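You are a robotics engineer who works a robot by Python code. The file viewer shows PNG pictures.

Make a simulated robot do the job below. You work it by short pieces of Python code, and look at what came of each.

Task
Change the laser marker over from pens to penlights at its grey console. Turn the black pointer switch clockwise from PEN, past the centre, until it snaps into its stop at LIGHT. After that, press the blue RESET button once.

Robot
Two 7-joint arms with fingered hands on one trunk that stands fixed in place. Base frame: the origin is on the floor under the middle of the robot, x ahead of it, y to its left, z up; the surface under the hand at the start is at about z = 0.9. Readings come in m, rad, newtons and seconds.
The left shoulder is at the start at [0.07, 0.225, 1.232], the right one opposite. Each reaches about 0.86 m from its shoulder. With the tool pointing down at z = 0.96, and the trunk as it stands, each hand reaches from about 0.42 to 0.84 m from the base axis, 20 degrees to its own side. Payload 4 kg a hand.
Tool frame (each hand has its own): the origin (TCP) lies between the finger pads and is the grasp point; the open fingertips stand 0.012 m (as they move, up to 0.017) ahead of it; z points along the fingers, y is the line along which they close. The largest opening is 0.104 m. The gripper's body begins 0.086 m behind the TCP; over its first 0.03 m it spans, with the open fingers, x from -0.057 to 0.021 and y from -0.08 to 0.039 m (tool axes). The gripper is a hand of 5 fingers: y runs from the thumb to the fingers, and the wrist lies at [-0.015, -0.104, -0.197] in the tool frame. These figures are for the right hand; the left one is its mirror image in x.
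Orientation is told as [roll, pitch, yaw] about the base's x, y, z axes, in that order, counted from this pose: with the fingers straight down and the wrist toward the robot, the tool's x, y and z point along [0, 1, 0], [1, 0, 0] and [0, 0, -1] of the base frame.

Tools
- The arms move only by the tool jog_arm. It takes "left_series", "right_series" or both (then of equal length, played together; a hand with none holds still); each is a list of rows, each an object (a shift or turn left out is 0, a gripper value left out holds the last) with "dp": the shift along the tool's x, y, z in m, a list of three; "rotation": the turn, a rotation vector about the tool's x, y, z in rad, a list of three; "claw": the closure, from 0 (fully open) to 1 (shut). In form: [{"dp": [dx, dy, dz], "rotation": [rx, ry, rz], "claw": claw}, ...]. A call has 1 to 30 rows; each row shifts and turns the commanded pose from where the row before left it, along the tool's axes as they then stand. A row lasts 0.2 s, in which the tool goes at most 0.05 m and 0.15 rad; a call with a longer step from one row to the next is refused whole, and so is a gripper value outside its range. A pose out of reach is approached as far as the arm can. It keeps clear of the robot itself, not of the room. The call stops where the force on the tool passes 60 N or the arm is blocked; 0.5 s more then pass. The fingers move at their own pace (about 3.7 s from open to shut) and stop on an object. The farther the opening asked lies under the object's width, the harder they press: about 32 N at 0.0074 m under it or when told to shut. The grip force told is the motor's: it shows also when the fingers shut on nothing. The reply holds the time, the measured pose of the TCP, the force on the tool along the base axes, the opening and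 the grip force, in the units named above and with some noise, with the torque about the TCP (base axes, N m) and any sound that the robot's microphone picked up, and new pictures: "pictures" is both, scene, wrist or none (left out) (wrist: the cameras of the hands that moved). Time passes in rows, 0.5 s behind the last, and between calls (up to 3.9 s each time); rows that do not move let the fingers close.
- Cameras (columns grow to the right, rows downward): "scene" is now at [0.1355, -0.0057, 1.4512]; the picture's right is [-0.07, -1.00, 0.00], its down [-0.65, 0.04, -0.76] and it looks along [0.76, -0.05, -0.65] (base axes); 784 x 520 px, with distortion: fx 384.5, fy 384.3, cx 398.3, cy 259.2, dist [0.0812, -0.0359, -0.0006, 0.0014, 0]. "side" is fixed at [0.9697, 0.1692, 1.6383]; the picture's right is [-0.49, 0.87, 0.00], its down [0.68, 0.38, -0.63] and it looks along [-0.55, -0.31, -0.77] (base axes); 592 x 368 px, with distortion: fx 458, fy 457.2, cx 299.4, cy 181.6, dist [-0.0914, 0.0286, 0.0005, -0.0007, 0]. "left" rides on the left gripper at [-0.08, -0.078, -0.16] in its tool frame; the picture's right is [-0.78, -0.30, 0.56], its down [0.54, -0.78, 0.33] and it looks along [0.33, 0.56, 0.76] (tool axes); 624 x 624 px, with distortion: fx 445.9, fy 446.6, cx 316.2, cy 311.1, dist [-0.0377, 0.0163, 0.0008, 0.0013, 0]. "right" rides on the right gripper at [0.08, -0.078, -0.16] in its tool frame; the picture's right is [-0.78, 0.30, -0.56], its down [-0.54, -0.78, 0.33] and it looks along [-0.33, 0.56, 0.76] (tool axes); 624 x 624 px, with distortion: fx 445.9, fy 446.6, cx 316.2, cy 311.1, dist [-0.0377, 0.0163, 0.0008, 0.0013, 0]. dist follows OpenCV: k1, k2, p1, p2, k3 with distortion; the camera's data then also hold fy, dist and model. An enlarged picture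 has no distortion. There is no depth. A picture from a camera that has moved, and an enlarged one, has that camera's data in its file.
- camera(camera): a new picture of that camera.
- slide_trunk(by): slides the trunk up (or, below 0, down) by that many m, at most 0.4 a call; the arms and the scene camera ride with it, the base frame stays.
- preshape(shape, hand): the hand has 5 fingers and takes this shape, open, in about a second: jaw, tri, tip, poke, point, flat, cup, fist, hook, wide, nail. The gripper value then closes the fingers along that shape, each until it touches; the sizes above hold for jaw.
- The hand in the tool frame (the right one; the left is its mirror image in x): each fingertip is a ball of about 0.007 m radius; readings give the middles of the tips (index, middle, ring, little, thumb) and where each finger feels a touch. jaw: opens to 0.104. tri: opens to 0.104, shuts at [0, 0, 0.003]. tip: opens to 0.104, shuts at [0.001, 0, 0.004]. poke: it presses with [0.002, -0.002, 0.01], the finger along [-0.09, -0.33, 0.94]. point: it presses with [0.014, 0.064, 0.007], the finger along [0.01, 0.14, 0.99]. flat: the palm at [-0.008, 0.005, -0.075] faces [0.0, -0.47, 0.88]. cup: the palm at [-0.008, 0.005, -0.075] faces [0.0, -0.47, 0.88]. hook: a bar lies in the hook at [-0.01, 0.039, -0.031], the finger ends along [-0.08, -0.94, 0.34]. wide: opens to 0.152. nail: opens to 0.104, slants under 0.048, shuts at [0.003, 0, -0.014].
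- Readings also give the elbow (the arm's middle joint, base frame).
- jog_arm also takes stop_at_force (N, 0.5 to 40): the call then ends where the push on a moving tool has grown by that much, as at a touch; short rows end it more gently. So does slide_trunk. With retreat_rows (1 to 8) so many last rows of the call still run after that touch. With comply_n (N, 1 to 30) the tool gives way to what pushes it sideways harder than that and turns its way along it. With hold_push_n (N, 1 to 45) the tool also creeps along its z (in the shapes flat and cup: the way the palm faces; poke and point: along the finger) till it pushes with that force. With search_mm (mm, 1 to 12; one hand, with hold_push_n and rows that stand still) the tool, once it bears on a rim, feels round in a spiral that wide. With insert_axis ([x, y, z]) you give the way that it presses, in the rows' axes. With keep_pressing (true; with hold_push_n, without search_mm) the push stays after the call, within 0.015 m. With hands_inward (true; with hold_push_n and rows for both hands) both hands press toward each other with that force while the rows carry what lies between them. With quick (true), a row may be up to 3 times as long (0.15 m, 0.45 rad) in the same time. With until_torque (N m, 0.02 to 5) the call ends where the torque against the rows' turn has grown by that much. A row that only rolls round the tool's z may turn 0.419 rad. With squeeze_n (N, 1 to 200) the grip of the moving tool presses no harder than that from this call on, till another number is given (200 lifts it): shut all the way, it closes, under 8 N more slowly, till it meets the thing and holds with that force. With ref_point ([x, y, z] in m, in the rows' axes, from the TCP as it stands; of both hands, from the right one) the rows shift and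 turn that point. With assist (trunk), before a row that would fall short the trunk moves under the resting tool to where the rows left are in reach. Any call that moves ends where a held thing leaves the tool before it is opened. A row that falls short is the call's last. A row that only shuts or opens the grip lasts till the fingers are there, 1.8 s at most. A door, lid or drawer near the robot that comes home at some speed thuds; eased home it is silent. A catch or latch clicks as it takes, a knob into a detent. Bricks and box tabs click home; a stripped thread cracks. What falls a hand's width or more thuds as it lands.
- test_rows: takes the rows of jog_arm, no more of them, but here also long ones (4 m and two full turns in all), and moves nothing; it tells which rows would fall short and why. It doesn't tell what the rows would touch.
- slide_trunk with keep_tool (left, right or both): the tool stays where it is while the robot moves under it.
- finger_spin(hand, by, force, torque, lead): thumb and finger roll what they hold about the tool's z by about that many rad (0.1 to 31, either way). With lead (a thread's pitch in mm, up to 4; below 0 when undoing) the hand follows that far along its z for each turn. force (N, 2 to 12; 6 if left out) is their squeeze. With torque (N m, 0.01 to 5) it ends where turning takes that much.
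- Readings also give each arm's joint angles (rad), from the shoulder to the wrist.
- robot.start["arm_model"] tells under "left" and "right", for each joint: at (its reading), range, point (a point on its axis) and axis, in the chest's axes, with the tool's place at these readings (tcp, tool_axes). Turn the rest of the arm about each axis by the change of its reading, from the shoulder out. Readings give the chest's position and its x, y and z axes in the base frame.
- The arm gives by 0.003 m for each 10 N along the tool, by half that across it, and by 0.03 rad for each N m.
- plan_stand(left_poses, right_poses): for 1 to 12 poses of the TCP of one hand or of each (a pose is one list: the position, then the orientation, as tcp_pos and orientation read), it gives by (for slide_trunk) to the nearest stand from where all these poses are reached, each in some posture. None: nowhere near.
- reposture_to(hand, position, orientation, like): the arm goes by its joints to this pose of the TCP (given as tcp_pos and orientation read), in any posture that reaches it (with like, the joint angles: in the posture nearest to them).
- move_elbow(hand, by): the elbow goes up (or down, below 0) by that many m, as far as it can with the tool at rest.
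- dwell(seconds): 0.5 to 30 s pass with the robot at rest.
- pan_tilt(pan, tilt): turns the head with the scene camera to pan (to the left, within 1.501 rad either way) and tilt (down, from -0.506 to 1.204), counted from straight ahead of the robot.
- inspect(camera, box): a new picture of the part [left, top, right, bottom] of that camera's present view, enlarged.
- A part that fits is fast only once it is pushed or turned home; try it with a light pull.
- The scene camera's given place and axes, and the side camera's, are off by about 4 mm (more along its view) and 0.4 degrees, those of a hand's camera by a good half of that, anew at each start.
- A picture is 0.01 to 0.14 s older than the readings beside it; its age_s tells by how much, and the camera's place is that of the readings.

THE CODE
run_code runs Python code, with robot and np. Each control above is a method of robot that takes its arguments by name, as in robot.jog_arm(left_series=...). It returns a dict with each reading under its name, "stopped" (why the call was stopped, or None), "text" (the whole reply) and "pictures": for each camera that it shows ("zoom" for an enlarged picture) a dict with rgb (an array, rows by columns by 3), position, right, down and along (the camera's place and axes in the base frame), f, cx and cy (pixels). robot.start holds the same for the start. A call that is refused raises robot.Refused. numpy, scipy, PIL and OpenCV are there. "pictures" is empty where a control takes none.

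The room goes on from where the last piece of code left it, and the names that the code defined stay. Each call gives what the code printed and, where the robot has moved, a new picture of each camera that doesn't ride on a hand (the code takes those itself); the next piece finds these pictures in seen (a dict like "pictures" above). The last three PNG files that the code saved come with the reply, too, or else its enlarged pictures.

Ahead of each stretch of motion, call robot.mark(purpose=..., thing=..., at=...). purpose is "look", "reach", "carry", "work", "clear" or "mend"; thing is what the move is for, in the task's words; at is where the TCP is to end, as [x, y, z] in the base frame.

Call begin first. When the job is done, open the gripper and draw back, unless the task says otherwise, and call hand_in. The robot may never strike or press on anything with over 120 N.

Request:
begin()

```text
The code runs in /workdir/runs/start0.
time: 0.0
left_tcp_pos: [0.5488, 0.2257, 1.194]
left_orientation: [0.001, 0.0, 0.004]
left_contact_force: [-0.7, 0.3, 0.2]
left_ft_torque: [0.01, -0.02, -0.02]
left_finger_gap: 0.1037
left_finger_force: 0.0
left_shape: jaw
left_fingertips: [[-0.0056, 0.0578, 0.0025], [0.0111, 0.0585, 0.0038], [0.028, 0.06, -0.0007], [0.0429, 0.0563, -0.019], [-0.0001, -0.0587, 0.0018]]
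left_joint angles: [1.443, 0.822, -0.878, 1.897, 1.115, -1.785, 0.846]
left_elbow: [0.3071, 0.4544, 1.2173]
right_tcp_pos: [0.5262, -0.26, 1.1673]
right_orientation: [0.001, 0.0, 0.0]
right_contact_force: [0.4, -0.3, 0.5]
right_ft_torque: [0.03, 0.01, 0.02]
right_finger_gap: 0.1036
right_finger_force: 0.2
right_shape: jaw
right_fingertips: [[0.0062, 0.0581, 0.0032], [-0.0109, 0.0589, 0.0041], [-0.0286, 0.0597, -0.0001], [-0.0431, 0.0568, -0.0194], [0.0005, -0.0584, 0.002]]
right_joint angles: [1.232, 0.899, -0.674, 2.004, -2.065, 1.813, -2.365]
right_elbow: [0.2769, -0.4729, 1.1743]
trunk travel left (down, up): [-0.727, 0.213]
chest position: [-0.0011, -0.001, 1.2325]
chest axes: [[1.0, 0.0002, -0.0002], [-0.0002, 1.0, 0.0], [0.0002, 0.0, 1.0]]
head pan, tilt: [-0.066, 0.712]
at 0 s; pictures: scene, side
```

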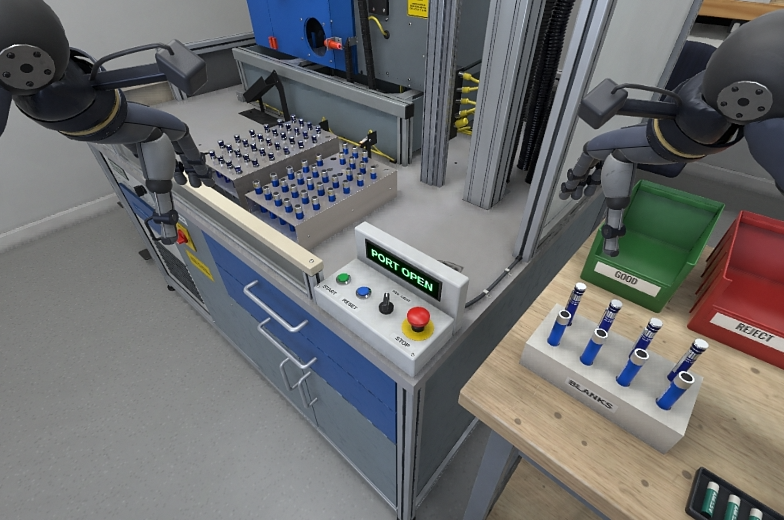

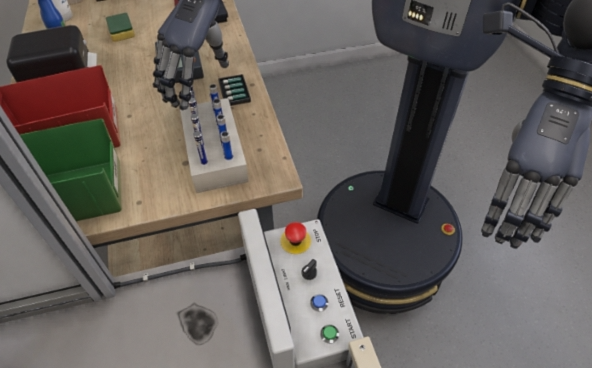

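```python
from PIL import Image
import json
print(robot.start.keys())
z1=robot.inspect(camera="scene", box=[310,220,470,380])
z2=robot.inspect(camera="side", box=[240,200,380,368])
z3=robot.inspect(camera="scene", box=[355,270,425,330])
for z in (z1,z2,z3):
    p=z['pictures']['zoom']; print({k:(v if k!='rgb' else v.shape) for k,v in p.items()})
print(z1['text'])
```

```text
dict_keys(['stopped', 'text', 'time', 'left_tcp_pos', 'left_orientation', 'left_contact_force', 'left_ft_torque', 'left_finger_gap', 'left_finger_force', 'left_shape', 'left_fingertips', 'left_joint angles', 'left_elbow', 'right_tcp_pos', 'right_orientation', 'right_contact_force', 'right_ft_torque', 'right_finger_gap', 'right_finger_force', 'right_shape', 'right_fingertips', 'right_joint angles', 'right_elbow', 'trunk travel left (down, up)', 'chest position', 'chest axes', 'head pan, tilt', 'pictures', 'arm_model'])
{'position': array([ 0.1355, -0.0057,  1.4512]), 'right': array([-0.0663, -0.9978,  0.    ]), 'down': array([-0.6522,  0.0434, -0.7568]), 'along': array([ 0.7551, -0.0502, -0.6536]), 'f': 1256.8, 'cx': 419.0, 'cy': 128.0, 'age_s': 0.048, 'rgb': (521, 784, 3)}
{'position': array([0.9697, 0.1692, 1.6383]), 'right': array([-0.489 ,  0.8723,  0.    ]), 'down': array([ 0.6752,  0.3785, -0.6331]), 'along': array([-0.5522, -0.3096, -0.7741]), 'f': 996.6, 'cx': 272.2, 'cy': -40.3, 'age_s': 0.026, 'rgb': (373, 592, 3)}
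{'position': array([ 0.1355, -0.0057,  1.4512]), 'right': array([-0.0663, -0.9978,  0.    ]), 'down': array([-0.6522,  0.0434, -0.7568]), 'along': array([ 0.7551, -0.0502, -0.6536]), 'f': 3343.2, 'cx': 464.3, 'cy': -94.1, 'age_s': 0.048, 'rgb': (521, 784, 3)}
3.27 times; it has an f, cx and cy of its own
at 0 s; pictures: 002_zoom.png, 003_zoom.png, 004_zoom.png
```

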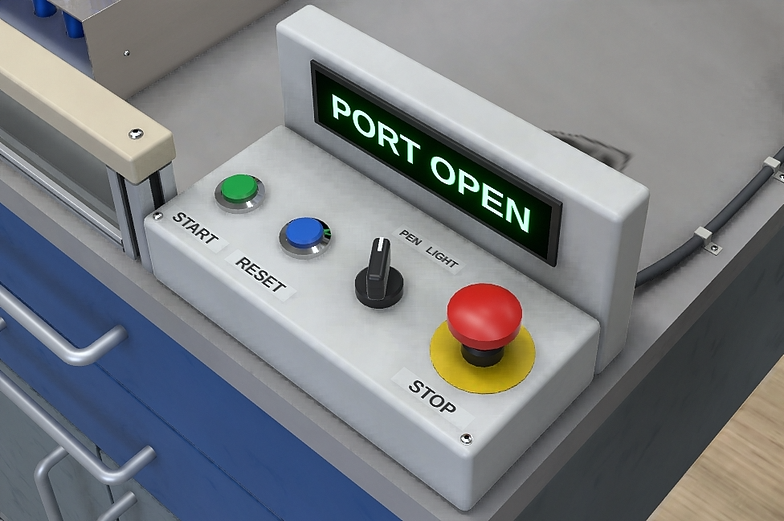

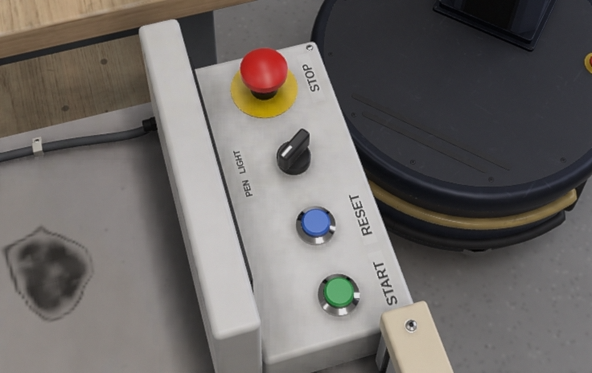

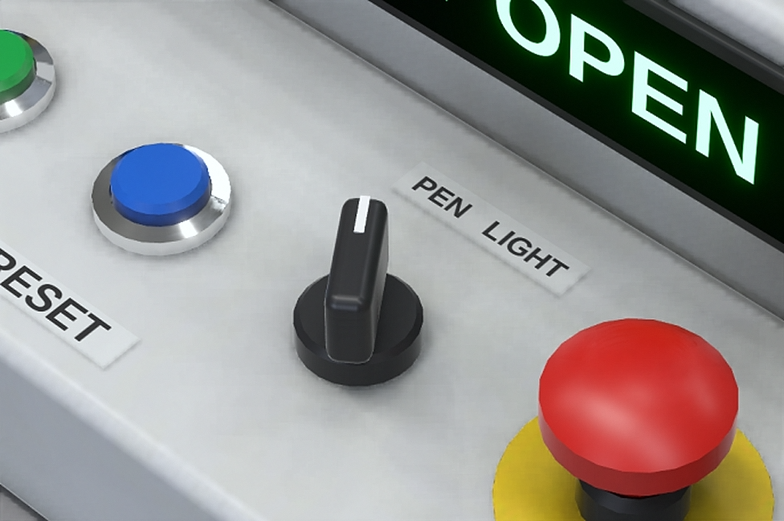

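```python
z4=robot.inspect(camera="side", box=[270,245,350,315])
z5=robot.inspect(camera="side", box=[260,205,340,265])
for z in (z4,z5):
    p=z['pictures']['zoom']; print({k:(v if k!='rgb' else v.shape) for k,v in p.items()})
print(robot.start['arm_model'])
```

```text
{'position': array([0.9697, 0.1692, 1.6383]), 'right': array([-0.489 ,  0.8723,  0.    ]), 'down': array([ 0.6752,  0.3785, -0.6331]), 'along': array([-0.5522, -0.3096, -0.7741]), 'f': 2402.7, 'cx': 239.6, 'cy': -333.8, 'age_s': 0.026, 'rgb': (373, 592, 3)}
{'position': array([0.9697, 0.1692, 1.6383]), 'right': array([-0.489 ,  0.8723,  0.    ]), 'down': array([ 0.6752,  0.3785, -0.6331]), 'along': array([-0.5522, -0.3096, -0.7741]), 'f': 2827.6, 'cx': 292.0, 'cy': -144.7, 'age_s': 0.026, 'rgb': (373, 592, 3)}
{'left': {'at': [1.44374, 0.82153, -0.87877, 1.8963, 1.11509, -1.78495, 0.84631], 'range': [[-1.15192, 2.96706], [-0.40143, 2.56563], [-2.56563, 2.56563], [0.03491, 2.51327], [-2.86234, 2.86234], [-2.00713, 2.00713], [-3.00197, 3.00197]], 'point': [[0.0698, 0.155, 0.0001], [0.0698, 0.225, 0.0001], [0.1367, 0.2975, -0.0085], [0.3055, 0.4561, -0.0171], [0.3611, 0.3941, 0.0403], [0.4434, 0.24, 0.1583], [0.4765, 0.24, 0.1144]], 'axis': [[0.0, -1.0, 0.0], [0.1266, 0.0, 0.992], [-0.6757, -0.7321, 0.0862], [0.366, -0.4347, -0.8228], [-0.3902, 0.731, -0.5598], [-0.5976, -0.6636, -0.4501], [-0.6016, -0.0001, 0.7988]], 'slides': [False, False, False, False, False, False, False], 'tcp': [0.5478, 0.225, -0.0389], 'tool_axes': [[-0.001, 1.0, -0.0006], [1.0, 0.001, -0.0003], [-0.0003, -0.0006, -1.0]]}, 'right': {'at': [1.23203, 0.8985, -0.67405, 2.00277, -2.0649, 1.8134, -2.36475], 'range': [[-1.15192, 2.96706], [-0.40143, 2.56563], [-2.56563, 2.56563], [0.03491, 2.51327], [-2.86234, 2.86234], [-2.00713, 2.00713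], [-3.00197, 3.00197]], 'point': [[0.0698, -0.155, 0.0001], [0.0698, -0.225, 0.0001], [0.1279, -0.3024, -0.0204], [0.278, -0.4754, -0.0567], [0.3352, -0.4188, 0.0047], [0.4212, -0.2754, 0.133], [0.4543, -0.2753, 0.0891]], 'axis': [[0.0, -1.0, 0.0], [-0.3322, 0.0, -0.9432], [0.5875, -0.7824, -0.2069], [-0.3692, -0.4866, 0.7918], [0.408, 0.6806, 0.6085], [-0.5601, 0.713, -0.422], [0.602, 0.0003, -0.7985]], 'slides': [False, False, False, False, False, False, False], 'tcp': [0.5257, -0.2603, -0.0642], 'tool_axes': [[-0.0004, 1.0, 0.0], [1.0, 0.0004, 0.0002], [0.0002, 0.0, -1.0]]}}
at 0 s; pictures: 005_zoom.png, 006_zoom.png
```

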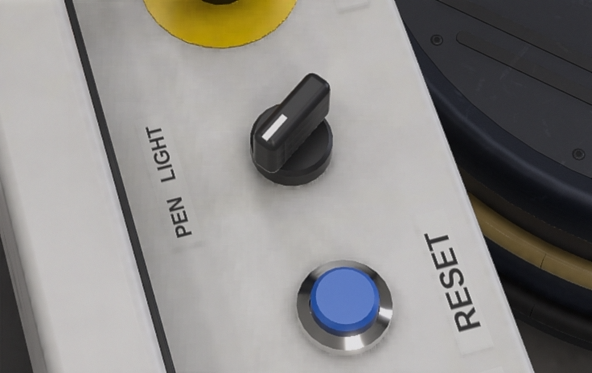

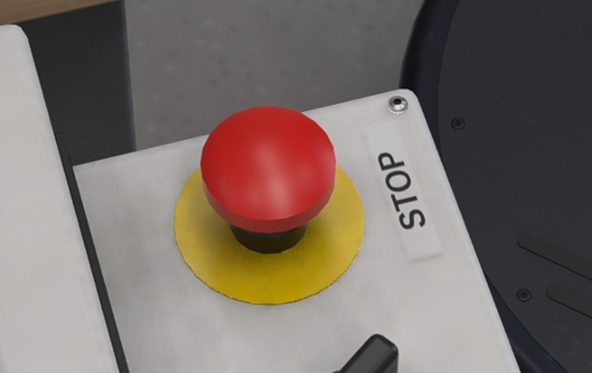

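```python
def ray(z,u,v):
    p=z['pictures']['zoom'] if 'pictures' in z else z
    d=p['along']+p['right']*(u-p['cx'])/p['f']+p['down']*(v-p['cy'])/p['f']
    return np.array(p['position']),d/np.linalg.norm(d)
def tri(*rs):
    A=np.zeros((3,3));b=np.zeros(3)
    for o,d in rs:
        M=np.eye(3)-np.outer(d,d);A+=M;b+=M@o
    x=np.linalg.solve(A,b)
    return x,[np.linalg.norm(np.cross(x-o,d)) for o,d in rs]
def atz(r,z):
    o,d=r;return o+d*(z-o[2])/d[2]
np.set_printoptions(precision=4,suppress=True)
P={
'blue':(ray(z3,160,178),ray(z4,345,295)),
'green':(ray(z1,238,186),ray(z2,340,291)),
'mark_in':(ray(z3,359,232),ray(z4,284,117)),
'mark_out':(ray(z3,364.5,197),ray(z4,265,137)),
'knob_back_top':(ray(z3,350,298),ray(z4,317,80)),
'red':(ray(z3,639,390),ray(z5,268,161)),
'screwR':(ray(z1,466,438),ray(z5,398,103)),
'screw_beige':(ray(z1,136,133),ray(z2,411,325)),
'P':(ray(z3,415,188),ray(z4,190,235)),
'yellow':(ray(z1,482,352),ray(z5,269,223)),
'top_R_front':(ray(z1,622,217),ray(z2,177,21)),
'top_R_back':(ray(z1,648,188),ray(z2,140,27)),
'top_L_front':(ray(z1,279,22),ray(z2,258,327)),
'top_L_back':(ray(z1,309,5),ray(z2,212,337)),
'deck_R_back':(ray(z1,599,321),ray(z5,75,166)),
'deck_R_front':(ray(z1,471,455),ray(z5,408,91)),
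}
X={}
for k,r in P.items():
    X[k],e=tri(*r);print(k,X[k],np.array(e))
```

```text
blue [0.6649 0.032  0.9152] [0.0047 0.0047]
green [0.7055 0.0732 0.9158] [0.0048 0.0048]
mark_in [ 0.6272 -0.0113  0.9339] [0.0049 0.0049]
mark_out [ 0.6369 -0.013   0.9344] [0.0048 0.0048]
knob_back_top [ 0.6093 -0.0086  0.933 ] [0.0049 0.0049]
red [ 0.5752 -0.0653  0.9386] [0.005 0.005]
screwR [ 0.5183 -0.0509  0.9058] [0.0047 0.0047]
screw_beige [0.7168 0.1312 0.9532] [0.0045 0.0045]
P [ 0.6669 -0.0248  0.9056] [0.0052 0.0052]
yellow [ 0.575  -0.0651  0.904 ] [0.0048 0.0048]
top_R_front [ 0.5948 -0.1365  0.9827] [0.007 0.007]
top_R_back [ 0.6153 -0.1564  0.984 ] [0.0049 0.0049]
top_L_front [0.7785 0.0451 0.9859] [0.0058 0.0058]
top_L_back [0.7979 0.0243 0.9847] [0.0037 0.0037]
deck_R_back [ 0.588  -0.1292  0.908 ] [0.0079 0.0079]
deck_R_front [ 0.5103 -0.0521  0.9019] [0.0054 0.0054]
at 0 s; pictures: none, as the robot has not moved
```

```python
cr=robot.camera(camera="right"); cl=robot.camera(camera="left")
Image.fromarray(cr['pictures']['right']['rgb']).save('r.png'); Image.fromarray(cl['pictures']['left']['rgb']).save('l.png')
print({k:(v if k!='rgb' else v.shape) for k,v in cr['pictures']['right'].items()})
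zh=robot.inspect(camera="scene", box=[530,70,730,270]); Image.fromarray(zh['pictures']['zoom']['rgb']).save('h.png')
```

```text
{'position': array([ 0.4468, -0.1793,  1.3278]), 'right': array([ 0.2986, -0.7761,  0.5555]), 'down': array([-0.7765, -0.536 , -0.3313]), 'along': array([ 0.5548, -0.3324, -0.7627]), 'f': 445.9, 'cx': 316.2, 'cy': 311.1, 'fy': 446.6, 'dist': array([-0.0377,  0.0163,  0.0008,  0.0013,  0.    ]), 'model': 'radial', 'age_s': 0.041, 'rgb': (624, 624, 3)}
at 0 s; pictures: r.png, l.png, h.png
```

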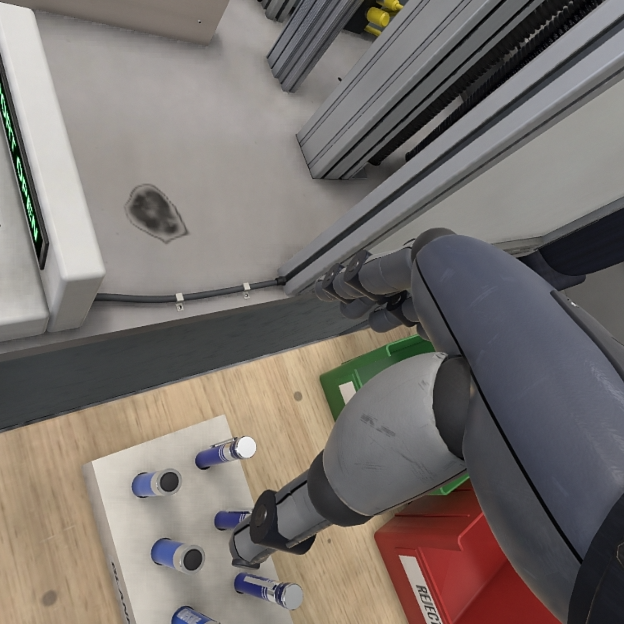

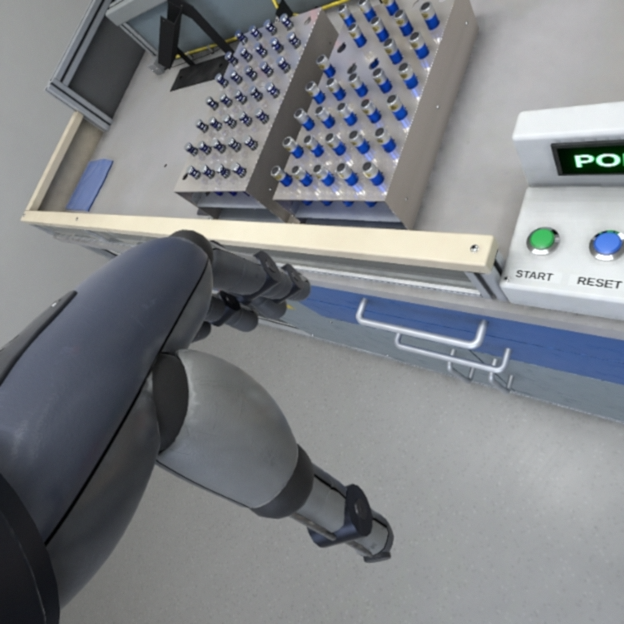

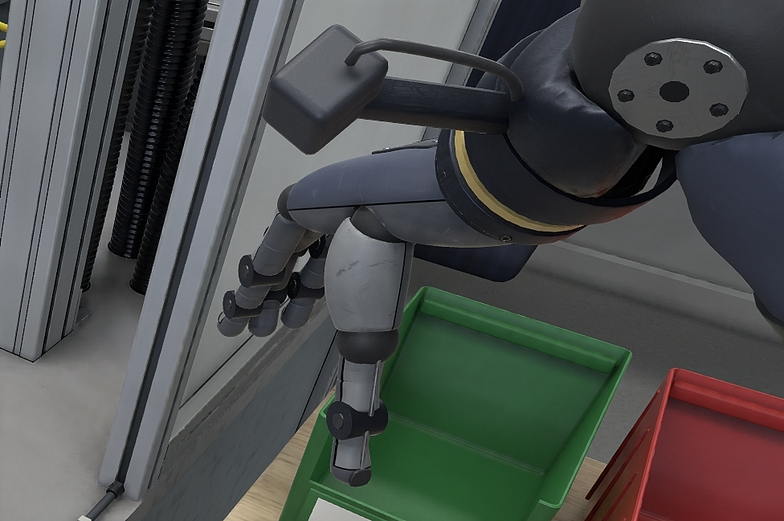

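```python
z6=robot.inspect(camera="left", box=[460,160,624,324])
z7=robot.inspect(camera="right", box=[0,150,320,400])
z8=robot.inspect(camera="scene", box=[420,220,560,340])
```

```text
at 0 s; pictures: 010_zoom.png, 011_zoom.png, 012_zoom.png
```

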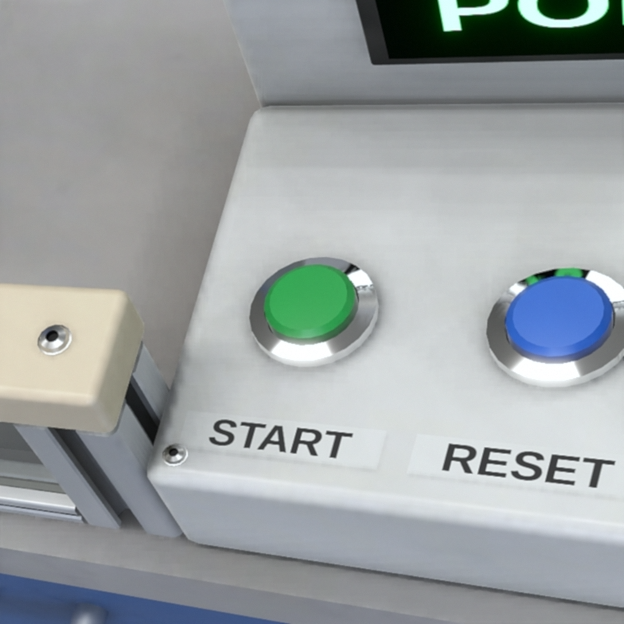

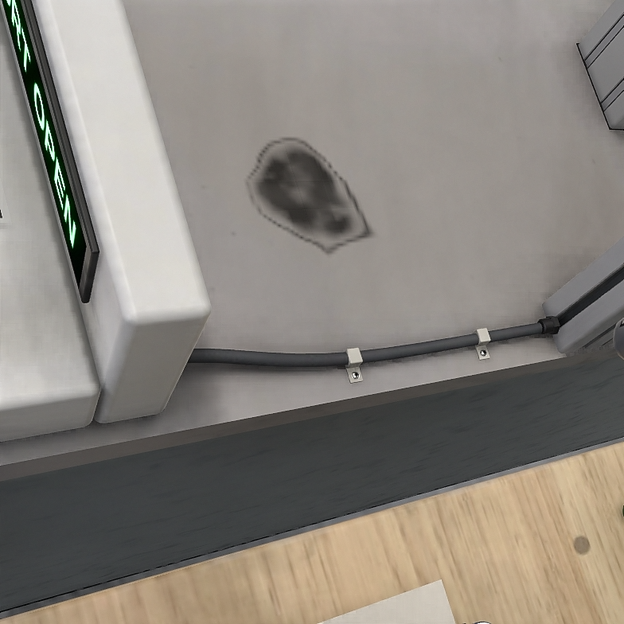

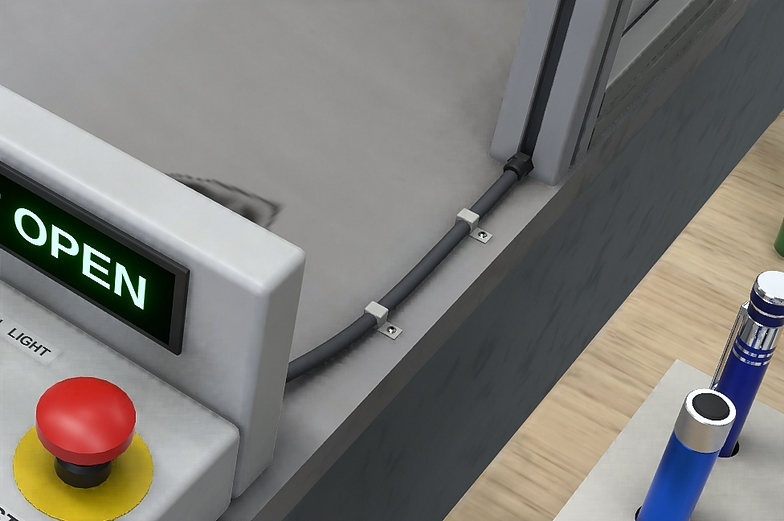

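```python
for k,r in {'blue':ray(z6,560,313),'green':ray(z6,310,299),'screw_beige':ray(z6,53,337)}.items():
    print(k,'L+scene',tri(r,P[k][0]),'\n   L+side',tri(r,P[k][1]),'\n   all',tri(r,*P[k]))
print('clip1',tri(ray(z7,356,375),ray(z8,392,330)))
print('clip2',tri(ray(z7,483,353),ray(z8,483,234.5)))
print('post',tri(ray(z7,566,355),ray(z8,556,185)))
from scipy.spatial.transform import Rotation as Rot, Slerp
R0=np.array([[0,1,0],[1,0,0],[0,0,-1.]]).T
def R_of(rpy): return Rot.from_euler('xyz',rpy).as_matrix()@R0
def rpy_of(R): return Rot.from_matrix(R@R0.T).as_euler('xyz')
def Rz(a): return Rot.from_euler('z',a,degrees=True).as_matrix()
def Ry(a): return Rot.from_euler('y',a,degrees=True).as_matrix()
def Rx(a): return Rot.from_euler('x',a,degrees=True).as_matrix()
def rows_from(p,R,poses,claws=None):
    out=[]
    for i,(q,S) in enumerate(poses):
        row={'dp':(R.T@(q-p)).tolist(),'rotation':Rot.from_matrix(R.T@S).as_rotvec().tolist()}
        if claws is not None and claws[i] is not None: row['claw']=float(claws[i])
        out.append(row);p,R=q,S
    return out
def line(p,R,q,S,n,ease=True):
    sl=Slerp([0,1],Rot.from_matrix([R,S]));o=[]
    for i in range(1,n+1):
        t=i/n
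        if ease: t=0.5*t+0.5*(3*t*t-2*t**3)
        o.append((p+(q-p)*t,sl(t).as_matrix()))
    return o
p0=np.array(robot.start['right_tcp_pos']);Rs=R_of(robot.start['right_orientation'])
K=np.array([0.623,-0.011,0.925])
for tilt in (0,-12):
    Rg=Rz(81)@R0@Ry(tilt); print(tilt,Rg.T)
    poses=[(K+[0,0,0.1],Rg),(K,Rg)]+[(K,Rz(-a)@Rg) for a in (30,60,95)]
    print(robot.test_rows(right_series=rows_from(p0,Rs,poses))['text'])
```

```text
blue L+scene (array([0.6742, 0.0312, 0.9037]), [np.float64(0.004034414677147881), np.float64(0.004034414677148008)]) 
   L+side (array([0.6654, 0.0377, 0.9176]), [np.float64(0.0005731979129959111), np.float64(0.0005731979129959149)]) 
   all (array([0.6658, 0.0338, 0.9147]), [np.float64(0.0038028981017643707), np.float64(0.006436337725684707), np.float64(0.003248869222340702)])
green L+scene (array([0.7139, 0.0731, 0.9058]), [np.float64(0.004094207139003991), np.float64(0.004094207139003903)]) 
   L+side (array([0.7053, 0.0782, 0.917 ]), [np.float64(0.000155505457158583), np.float64(0.00015550545715857235)]) 
   all (array([0.706 , 0.0748, 0.9153]), [np.float64(0.0032534347526567485), np.float64(0.006313365379810762), np.float64(0.0032960170083841654)])
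screw_beige L+scene (array([0.7253, 0.1328, 0.9436]), [np.float64(0.004465336475825142), np.float64(0.004465336475825138)]) 
   L+side (array([0.7162, 0.1362, 0.9541]), [np.float64(0.0005907523238432831), np.float64(0.0005907523238433139)]) 
   all (array([0.717 , 0.1331, 0.9528]), [np.float64(0.0036895604320795), np.float64(0.006298401117484597), np.float64(0.002767691724156619)])
clip1 (array([ 0.6721, -0.2251,  0.8785]), [np.float64(0.003046835163722789), np.float64(0.0030468351637227367)])
clip2 (array([ 0.7268, -0.283 ,  0.8856]), [np.float64(0.0032992872045810987), np.float64(0.00329928720458122)])
post (array([ 0.7658, -0.3345,  0.8804]), [np.float64(0.0024723591534195994), np.float64(0.002472359153419741)])
0 [[-0.9877  0.1564  0.    ]
 [ 0.1564  0.9877  0.    ]
 [ 0.      0.     -1.    ]]
right hand would fall short: row 1, 2, 3 (row 1: joint 7 at its end (1 is at the shoulder); short by 0.127 m and 0.593 rad; another posture of the arm reaches the last pose; with assist the robot looks for a place from which the rows are in reach)
right fingertips at the last pose, as now bent (base frame): [[0.68, -0.02, 0.922], [0.677, -0.036, 0.921], [0.673, -0.053, 0.925], [0.668, -0.067, 0.944], [0.565, 0.003, 0.923]]
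-12 [[-0.9661  0.153  -0.2079]
 [ 0.1564  0.9877  0.    ]
 [ 0.2054 -0.0325 -0.9781]]
right hand would fall short: row 1, 2, 3 (row 1: joint 7 at its end (1 is at the shoulder); short by 0.108 m and 0.524 rad; another posture of the arm reaches the last pose; with assist the robot looks for a place from which the rows are in reach)
right fingertips at the last pose, as now bent (base frame): [[0.68, -0.02, 0.921], [0.677, -0.037, 0.924], [0.673, -0.052, 0.931], [0.669, -0.062, 0.953], [0.565, 0.002, 0.923]]
at 0 s; pictures: scene, side
```

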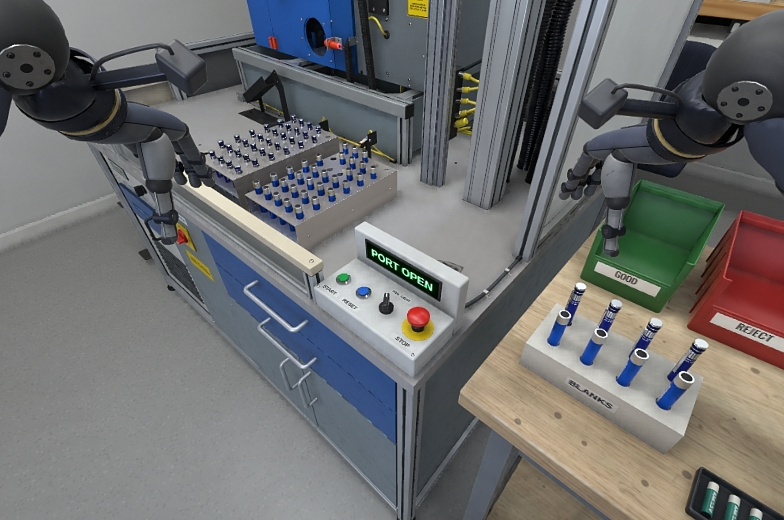

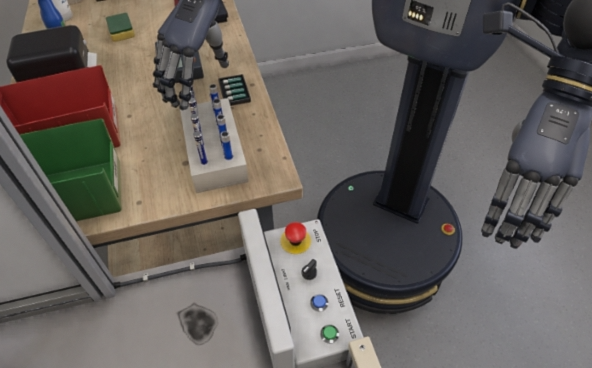

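```python
pl=np.array(robot.start['left_tcp_pos']);Rl=R_of(robot.start['left_orientation'])
K=np.array([0.6235,-0.007,0.925])
for yaw in (81,-99):
  for tilt in (0,):
    Rg=Rz(yaw)@R0@Ry(tilt)
    poses=[(K+[0,0,0.1],Rg),(K,Rg)]+[(K,Rz(-a)@Rg) for a in (30,60,75,95)]
    print('L',yaw,robot.test_rows(left_series=rows_from(pl,Rl,poses))['text'])
Rg=Rz(-99)@R0
poses=[(K+[0,0,0.1],Rg),(K,Rg)]+[(K,Rz(-a)@Rg) for a in (30,60,75,95)]
print('R -99',robot.test_rows(right_series=rows_from(p0,Rs,poses))['text'])
AM=robot.start['arm_model'];chest=np.array(robot.start['chest position'])
def fk(h,q,ch=chest):
    m=AM[h];R=np.eye(3);t=np.zeros(3);pts=[]
    for i in range(7):
        a=np.array(m['axis'][i]);a/=np.linalg.norm(a);c=np.array(m['point'][i])
        pts.append(R@c+t+ch)
        Ri=Rot.from_rotvec(a*(q[i]-m['at'][i])).as_matrix()
        t=t+R@(c-Ri@c);R=R@Ri
    return R@np.array(m['tcp'])+t+ch,R@np.array(m['tool_axes']).T,np.array(pts)
from scipy.optimize import least_squares
def ik(h,p,R,q0,ch=chest,w=0.002):
    rg=np.array(AM[h]['range'])
    q0=np.clip(q0,rg[:,0]+1e-3,rg[:,1]-1e-3)
    def f(q):
        a,B,_=fk(h,q,ch)
        return np.r_[a-p,0.3*Rot.from_matrix(R.T@B).as_rotvec(),w*(q-q0)]
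    s=least_squares(f,q0,bounds=(rg[:,0],rg[:,1]))
    return s.x,np.linalg.norm(s.fun[:6])
for h,pp,RR in (('right',p0,Rs),('left',pl,Rl)):
  for yaw in (81,-99):
    q=np.array(AM[h]['at']);Rg=Rz(yaw)@R0
    for a,B in line(pp,RR,K+[0,0,0.1],Rg,8): q,e=ik(h,a,B,q)
    print(h,yaw,'above',q,round(e,4))
    for a in (0,35,70,90):
        q,e=ik(h,K,Rz(-a)@Rg,q);print('   ',a,q,round(e,4),fk(h,q)[2][[3,5]].ravel())
```

```text
L 81 every row is in reach
left fingertips at the last pose, as now bent (base frame): [[0.677, -0.028, 0.921], [0.682, -0.012, 0.92], [0.687, 0.004, 0.924], [0.688, 0.019, 0.943], [0.565, 0.006, 0.922]]
L -99 left hand would fall short: row 3, 4, 5, 6 (row 3: the arm is stretched; short by 0.002 m and 0.175 rad; no clear posture reaches the last pose from here; with assist the robot looks for a place from which the rows are in reach)
left fingertips at the last pose, as now bent (base frame): [[0.567, 0.012, 0.921], [0.562, -0.005, 0.92], [0.557, -0.021, 0.924], [0.556, -0.036, 0.943], [0.679, -0.023, 0.922]]
R -99 right hand would fall short: row 1, 2, 3, 4, 5, 6 (row 1: the arm would meet the robot's body; short by 0.003 m and 0.017 rad; no clear posture reaches the last pose from here; it does with the tool turned by [0.262, -0.454, 0.0] rad about the base axes; with assist the robot looks for a place from which the rows are in reach)
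right fingertips at the last pose, as now bent (base frame): [[0.565, 0.001, 0.922], [0.568, 0.017, 0.921], [0.573, 0.034, 0.925], [0.578, 0.048, 0.944], [0.68, -0.022, 0.923]]
right 81 above [ 1.9579  0.3544 -2.2173  1.6778 -1.5707  0.3481 -3.002 ] 0.1119
    0 [ 1.8878  0.1985 -2.4958  1.5675 -1.5709  0.0358 -3.002 ] 0.0968 [ 0.3833 -0.2792  1.319   0.515  -0.1006  1.1018]
    35 [ 1.8169  0.2089 -2.3632  1.3623 -1.2847  0.2992 -2.8869] 0.0 [ 0.3881 -0.2807  1.2982  0.5617 -0.0926  1.1222]
    70 [ 1.802   0.1582 -2.2779  1.4618 -2.031   0.7046 -1.6527] 0.0001 [ 0.3912 -0.263   1.2952  0.5239 -0.0417  1.1223]
    90 [ 1.7932  0.0685 -2.2652  1.415  -1.9799  0.9417 -1.3616] 0.0 [ 0.3936 -0.2332  1.293   0.518  -0.0055  1.1223]
right -99 above [ 1.5618 -0.4014 -1.6332  0.2612 -1.9863  1.9988 -0.8513] 0.0036
    0 [ 1.3784 -0.4014 -1.5906  0.2423 -2.1194  1.8595 -0.7947] 0.0107 [ 0.3591 -0.0787  1.1756  0.614   0.0914  1.1249]
    35 [ 1.3936 -0.3945 -1.4652  0.1246 -1.958   1.9622 -0.315 ] 0.0447 [ 0.3614 -0.0808  1.1823  0.6365  0.0555  1.1351]
    70 [ 1.3981 -0.307  -1.3178  0.1246 -1.7442  1.9623  0.2553] 0.0564 [ 0.3737 -0.1079  1.1845  0.6603  0.0031  1.1393]
    90 [ 1.3923 -0.2563 -1.2252  0.1247 -1.6489  1.9013  0.5705] 0.0508 [ 0.3793 -0.1242  1.1835  0.6712 -0.0286  1.1373]
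left 81 above [ 1.5439 -0.2543 -1.5515  0.641   1.0269 -1.9833  2.2018] 0.0
    0 [ 1.3779 -0.3107 -1.6232  0.505   0.9672 -1.8183  2.2178] 0.0 [ 0.3708  0.1041  1.1726  0.5923 -0.1078  1.1222]
    35 [ 1.4186 -0.0244 -1.7028  1.0945  0.8951 -1.6388  1.9746] 0.0 [ 0.3939  0.1961  1.1801  0.5402 -0.0717  1.1222]
    70 [ 1.4592  0.1806 -1.7584  1.3778  0.8357 -1.2946  1.578 ] 0.0 [ 0.3944  0.2639  1.1924  0.5181 -0.0122  1.1222]
    90 [ 1.4732  0.2748 -1.7747  1.4374  0.874  -1.0538  1.2659] 0.0 [0.3897 0.2946 1.1972 0.5227 0.0241 1.1222]
left -99 above [ 1.3186  0.1165 -0.9627  0.8434  1.5685 -1.5159 -1.096 ] 0.0
    0 [ 1.1867  0.0894 -0.9984  0.7486  1.531  -1.3906 -1.2395] 0.0 [0.3788 0.2367 1.119  0.6546 0.0938 1.1222]
    35 [ 1.3682 -0.1984 -1.0236  0.1267  1.5404 -1.6919 -2.0269] 0.022 [0.3844 0.1422 1.1784 0.6809 0.0649 1.1278]
    70 [ 1.3883 -0.2686 -1.1615  0.1252  1.4506 -1.8861 -2.5251] 0.0529 [0.3782 0.1187 1.1837 0.669  0.0197 1.1376]
    90 [ 1.3964 -0.3177 -1.2795  0.1251  1.3856 -1.9516 -2.8376] 0.0597 [ 0.3725  0.1027  1.185   0.6579 -0.0113  1.1401]
at 0 s; pictures: scene, side
```

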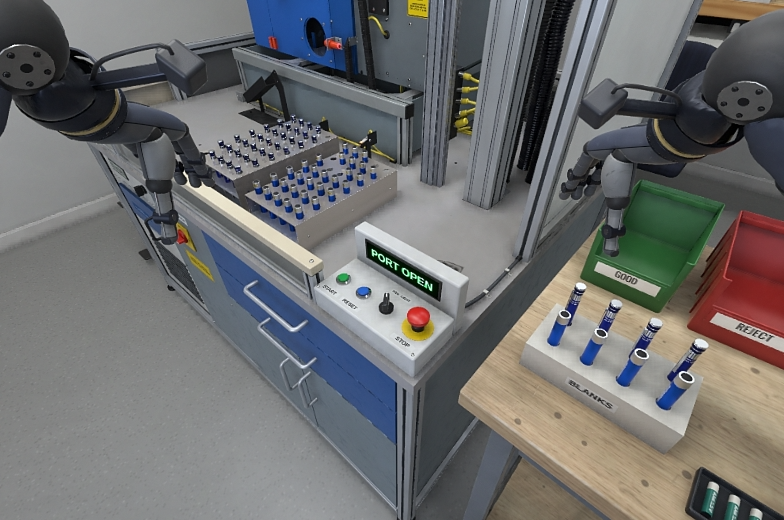

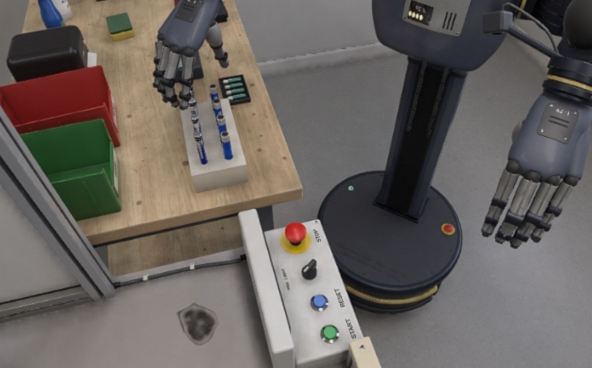

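```python
Rg=Rz(81)@R0
H=np.array([0.6235,-0.007,0.995])
n=14
rows=rows_from(pl,Rl,line(pl,Rl,H,Rg,n),[0.62]*n)
t=robot.test_rows(left_series=rows)['text'];print(t)
def brief(r,h='left'):
    print('t',r['time'],'stopped',r['stopped'])
    for k in ('tcp_pos','orientation','contact_force','ft_torque','finger_gap','finger_force','fingertips','joint angles'): print(' ',k,r[h+'_'+k])
if t.startswith('every row'):
    robot.mark(purpose="reach",thing="black pointer switch",at=H.tolist())
    r1=robot.jog_arm(left_series=rows,pictures="wrist");print(r1['text'])
    cp,cR=H.copy(),Rg.copy()
    Image.fromarray(r1['pictures']['left']['rgb']).save('l.png')
```

```text
every row is in reach
left fingertips at the last pose, as now bent (base frame): [[0.637, 0.048, 0.991], [0.62, 0.052, 0.99], [0.604, 0.055, 0.994], [0.588, 0.055, 1.013], [0.612, -0.066, 0.992]]
time: 3.4
left_tcp_pos: [0.6211, -0.0077, 0.9936]
left_orientation: [0.001, 0.0, 1.407]
left_contact_force: [0.4, 0.2, 0.6]
left_ft_torque: [-0.02, 0.01, -0.01]
left_finger_gap: 0.0379
left_finger_force: 0.1
left_shape: jaw
left_fingertips: [[-0.0064, 0.0268, 0.0044], [0.0112, 0.0271, 0.0051], [0.0261, 0.028, -0.0002], [0.0432, 0.0281, -0.0115], [-0.0002, -0.0274, 0.003]]
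left_joint angles: [1.531, -0.25, -1.674, 0.663, 1.134, -1.916, 2.255]
left_elbow: [0.3841, 0.1256, 1.2179]
right_tcp_pos: [0.526, -0.2599, 1.1674]
right_orientation: [0.001, 0.0, 0.0]
right_contact_force: [-0.7, -0.8, -1.1]
right_ft_torque: [-0.03, 0.03, 0.01]
right_finger_gap: 0.1036
right_finger_force: 0.1
right_shape: jaw
right_fingertips: [[0.0062, 0.0581, 0.0032], [-0.0109, 0.0589, 0.0041], [-0.0286, 0.0597, -0.0001], [-0.0431, 0.0568, -0.0194], [0.0005, -0.0584, 0.002]]
right_joint angles: [1.232, 0.897, -0.674, 2.002, -2.065, 1.813, -2.365]
right_elbow: [0.2769, -0.4729, 1.1743]
left joints allow a turn about the tool's z of: [3.491, -0.175]
trunk travel left (down, up): [-0.727, 0.213]
chest position: [-0.0011, -0.001, 1.2323]
chest axes: [[1.0, 0.0, -0.0001], [0.0, 1.0, -0.0001], [0.0001, 0.0001, 1.0]]
head pan, tilt: [-0.066, 0.712]
at 3 s; pictures: scene, side, l.png
```

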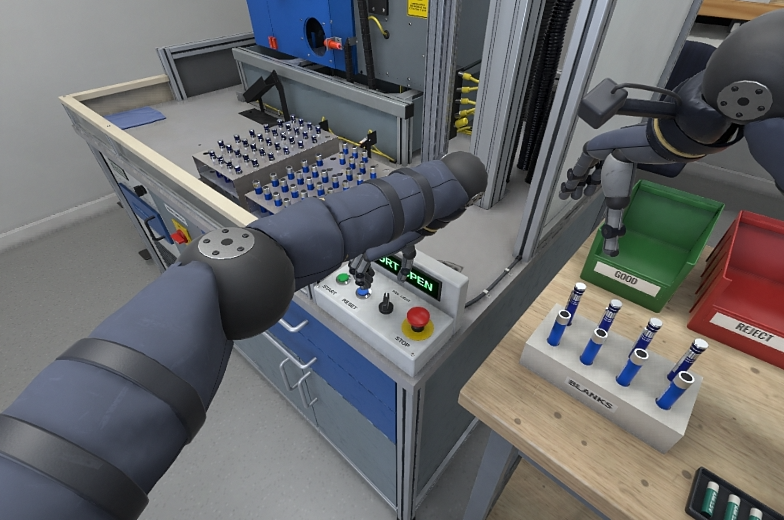

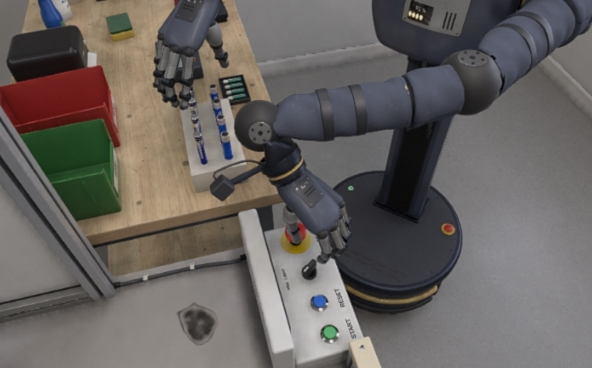

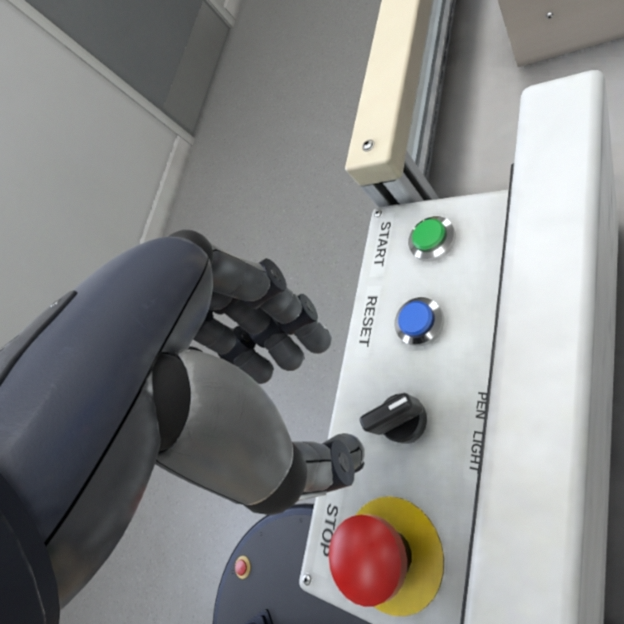

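```python
z9=robot.inspect(camera="left", box=[340,360,460,480])
z10=robot.inspect(camera="left", box=[300,130,530,360])
z11=robot.inspect(camera="scene", box=[330,235,450,335])
print({k:(v if k!='rgb' else v.shape) for k,v in z9['pictures']['zoom'].items()})
```

```text
{'position': array([ 0.6868, -0.0963,  1.1544]), 'right': array([ 0.7158, -0.4197, -0.5582]), 'down': array([-0.6559, -0.6783, -0.3312]), 'along': array([-0.2397,  0.6032, -0.7607]), 'f': 2302.4, 'cx': -123.0, 'cy': -252.3, 'age_s': 0.032, 'rgb': (624, 624, 3)}
at 3 s; pictures: 023_zoom.png, 024_zoom.png, 025_zoom.png
```

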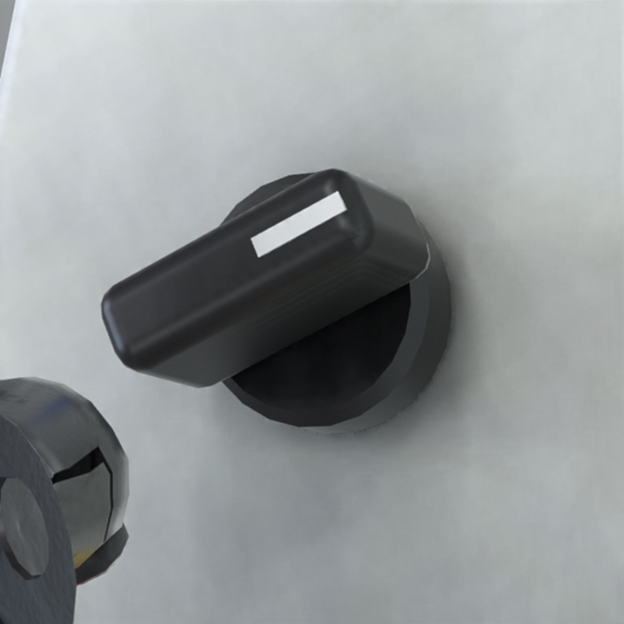

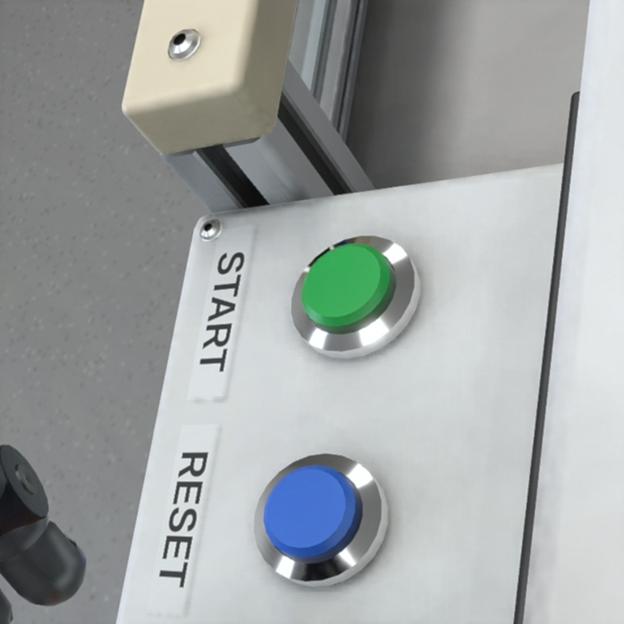

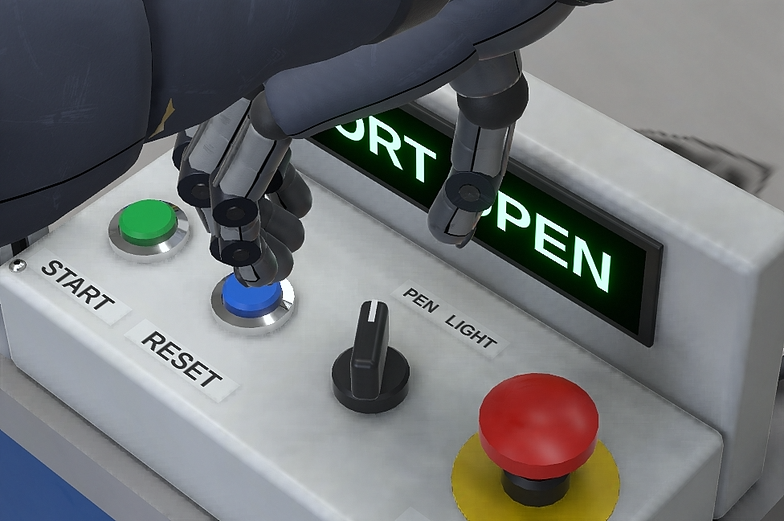

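```python
L1={'blue':ray(z6,560,313),'green':ray(z6,310,299),'screw_beige':ray(z6,53,337)}
L2={'blue':ray(z10,307,510),'green':ray(z10,344,283),'screw_beige':ray(z10,182,42),'mark_in':ray(z9,255,247.5),'mark_out':ray(z9,342.5,200.5)}
for k in L1: print(k,'L1+L2',tri(L1[k],L2[k]),'\n  +side',tri(L1[k],L2[k],P[k][1]))
for k in ('mark_in','mark_out'): print(k,tri(L2[k],P[k][1]),tri(L2[k],*P[k]))
def proj(z,x):
    p=z['pictures']['zoom'] if 'pictures' in z else z
    d=x-p['position'];w=d@p['along'];return np.array([p['cx']+p['f']*(d@p['right'])/w,p['cy']+p['f']*(d@p['down'])/w]),p['f']/w
for zz in (0.934,0.936):
    a=atz(L2['mark_in'],zz);b=atz(L2['mark_out'],zz);c=atz(ray(z9,115,325),zz);print(zz,a,b,c,np.degrees(np.arctan2(*(b-a)[1::-1])),np.degrees(np.arctan2(*(b-c)[1::-1])),(b+c)/2)
import cv2
def overlay(z,r,name,extra=()):
    im=z['pictures']['zoom']['rgb'].copy();R=R_of(r['left_orientation'])
    for t in r['left_fingertips']:
        uv,s=proj(z,np.array(r['left_tcp_pos'])+R@np.array(t));cv2.circle(im,tuple(int(round(x)) for x in uv),int(s*0.007),(255,255,0),1)
    for x in extra:
        uv,s=proj(z,np.array(x));cv2.circle(im,tuple(int(round(x)) for x in uv),2,(255,0,0),-1)
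    Image.fromarray(im).save(name)
z12=robot.inspect(camera="left", box=[230,280,450,500])
z13=robot.inspect(camera="side", box=[260,200,380,320])
print(z12.keys())
overlay(z11,r1,'a.png');overlay(z12,r1,'b.png');overlay(z13,r1,'c.png')
```

```text
blue L1+L2 (array([0.6635, 0.0377, 0.9185]), [np.float64(0.0016113045527276308), np.float64(0.0016113045527277052)]) 
  +side (array([0.6642, 0.0375, 0.9175]), [np.float64(0.0014020786210912225), np.float64(0.002060128030457941), np.float64(0.0010870637467873506)])
green L1+L2 (array([0.7033, 0.0779, 0.9177]), [np.float64(0.001546147219129605), np.float64(0.0015461472191295323)]) 
  +side (array([0.7041, 0.078 , 0.9165]), [np.float64(0.0013142100323531765), np.float64(0.002006451189229125), np.float64(0.0008899408275693819)])
screw_beige L1+L2 (array([0.7138, 0.1362, 0.9546]), [np.float64(0.0017779000896601682), np.float64(0.0017779000896603245)]) 
  +side (array([0.7148, 0.1362, 0.9536]), [np.float64(0.0015298131887899716), np.float64(0.002324181377490132), np.float64(0.0013129168555623717)])
mark_in (array([ 0.626 , -0.0055,  0.9359]), [np.float64(0.00173752290389369), np.float64(0.001737522903893758)]) (array([ 0.6262, -0.0093,  0.937 ]), [np.float64(0.0038896852676294147), np.float64(0.006697028177603857), np.float64(0.003991922625823474)])
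mark_out (array([ 0.636 , -0.0074,  0.9361]), [np.float64(0.0013163911367725218), np.float64(0.0013163911367726378)]) (array([ 0.6362, -0.0111,  0.9372]), [np.float64(0.0036189298272686623), np.float64(0.006539155439063209), np.float64(0.003775931486000436)])
0.934 [ 0.6237 -0.004   0.934 ] [ 0.6342 -0.0059  0.934 ] [ 0.6061 -0.001   0.934 ] -10.334134371643986 -9.891013257391954 [ 0.6201 -0.0035  0.934 ]
0.936 [ 0.6243 -0.0048  0.936 ] [ 0.6347 -0.0067  0.936 ] [ 0.6068 -0.0019  0.936 ] -10.334134371644058 -9.891013257391974 [ 0.6207 -0.0043  0.936 ]
dict_keys(['stopped', 'text', '2.82 times; it has an f, cx and cy of its own', 'pictures'])
at 3 s; pictures: a.png, b.png, c.png
```

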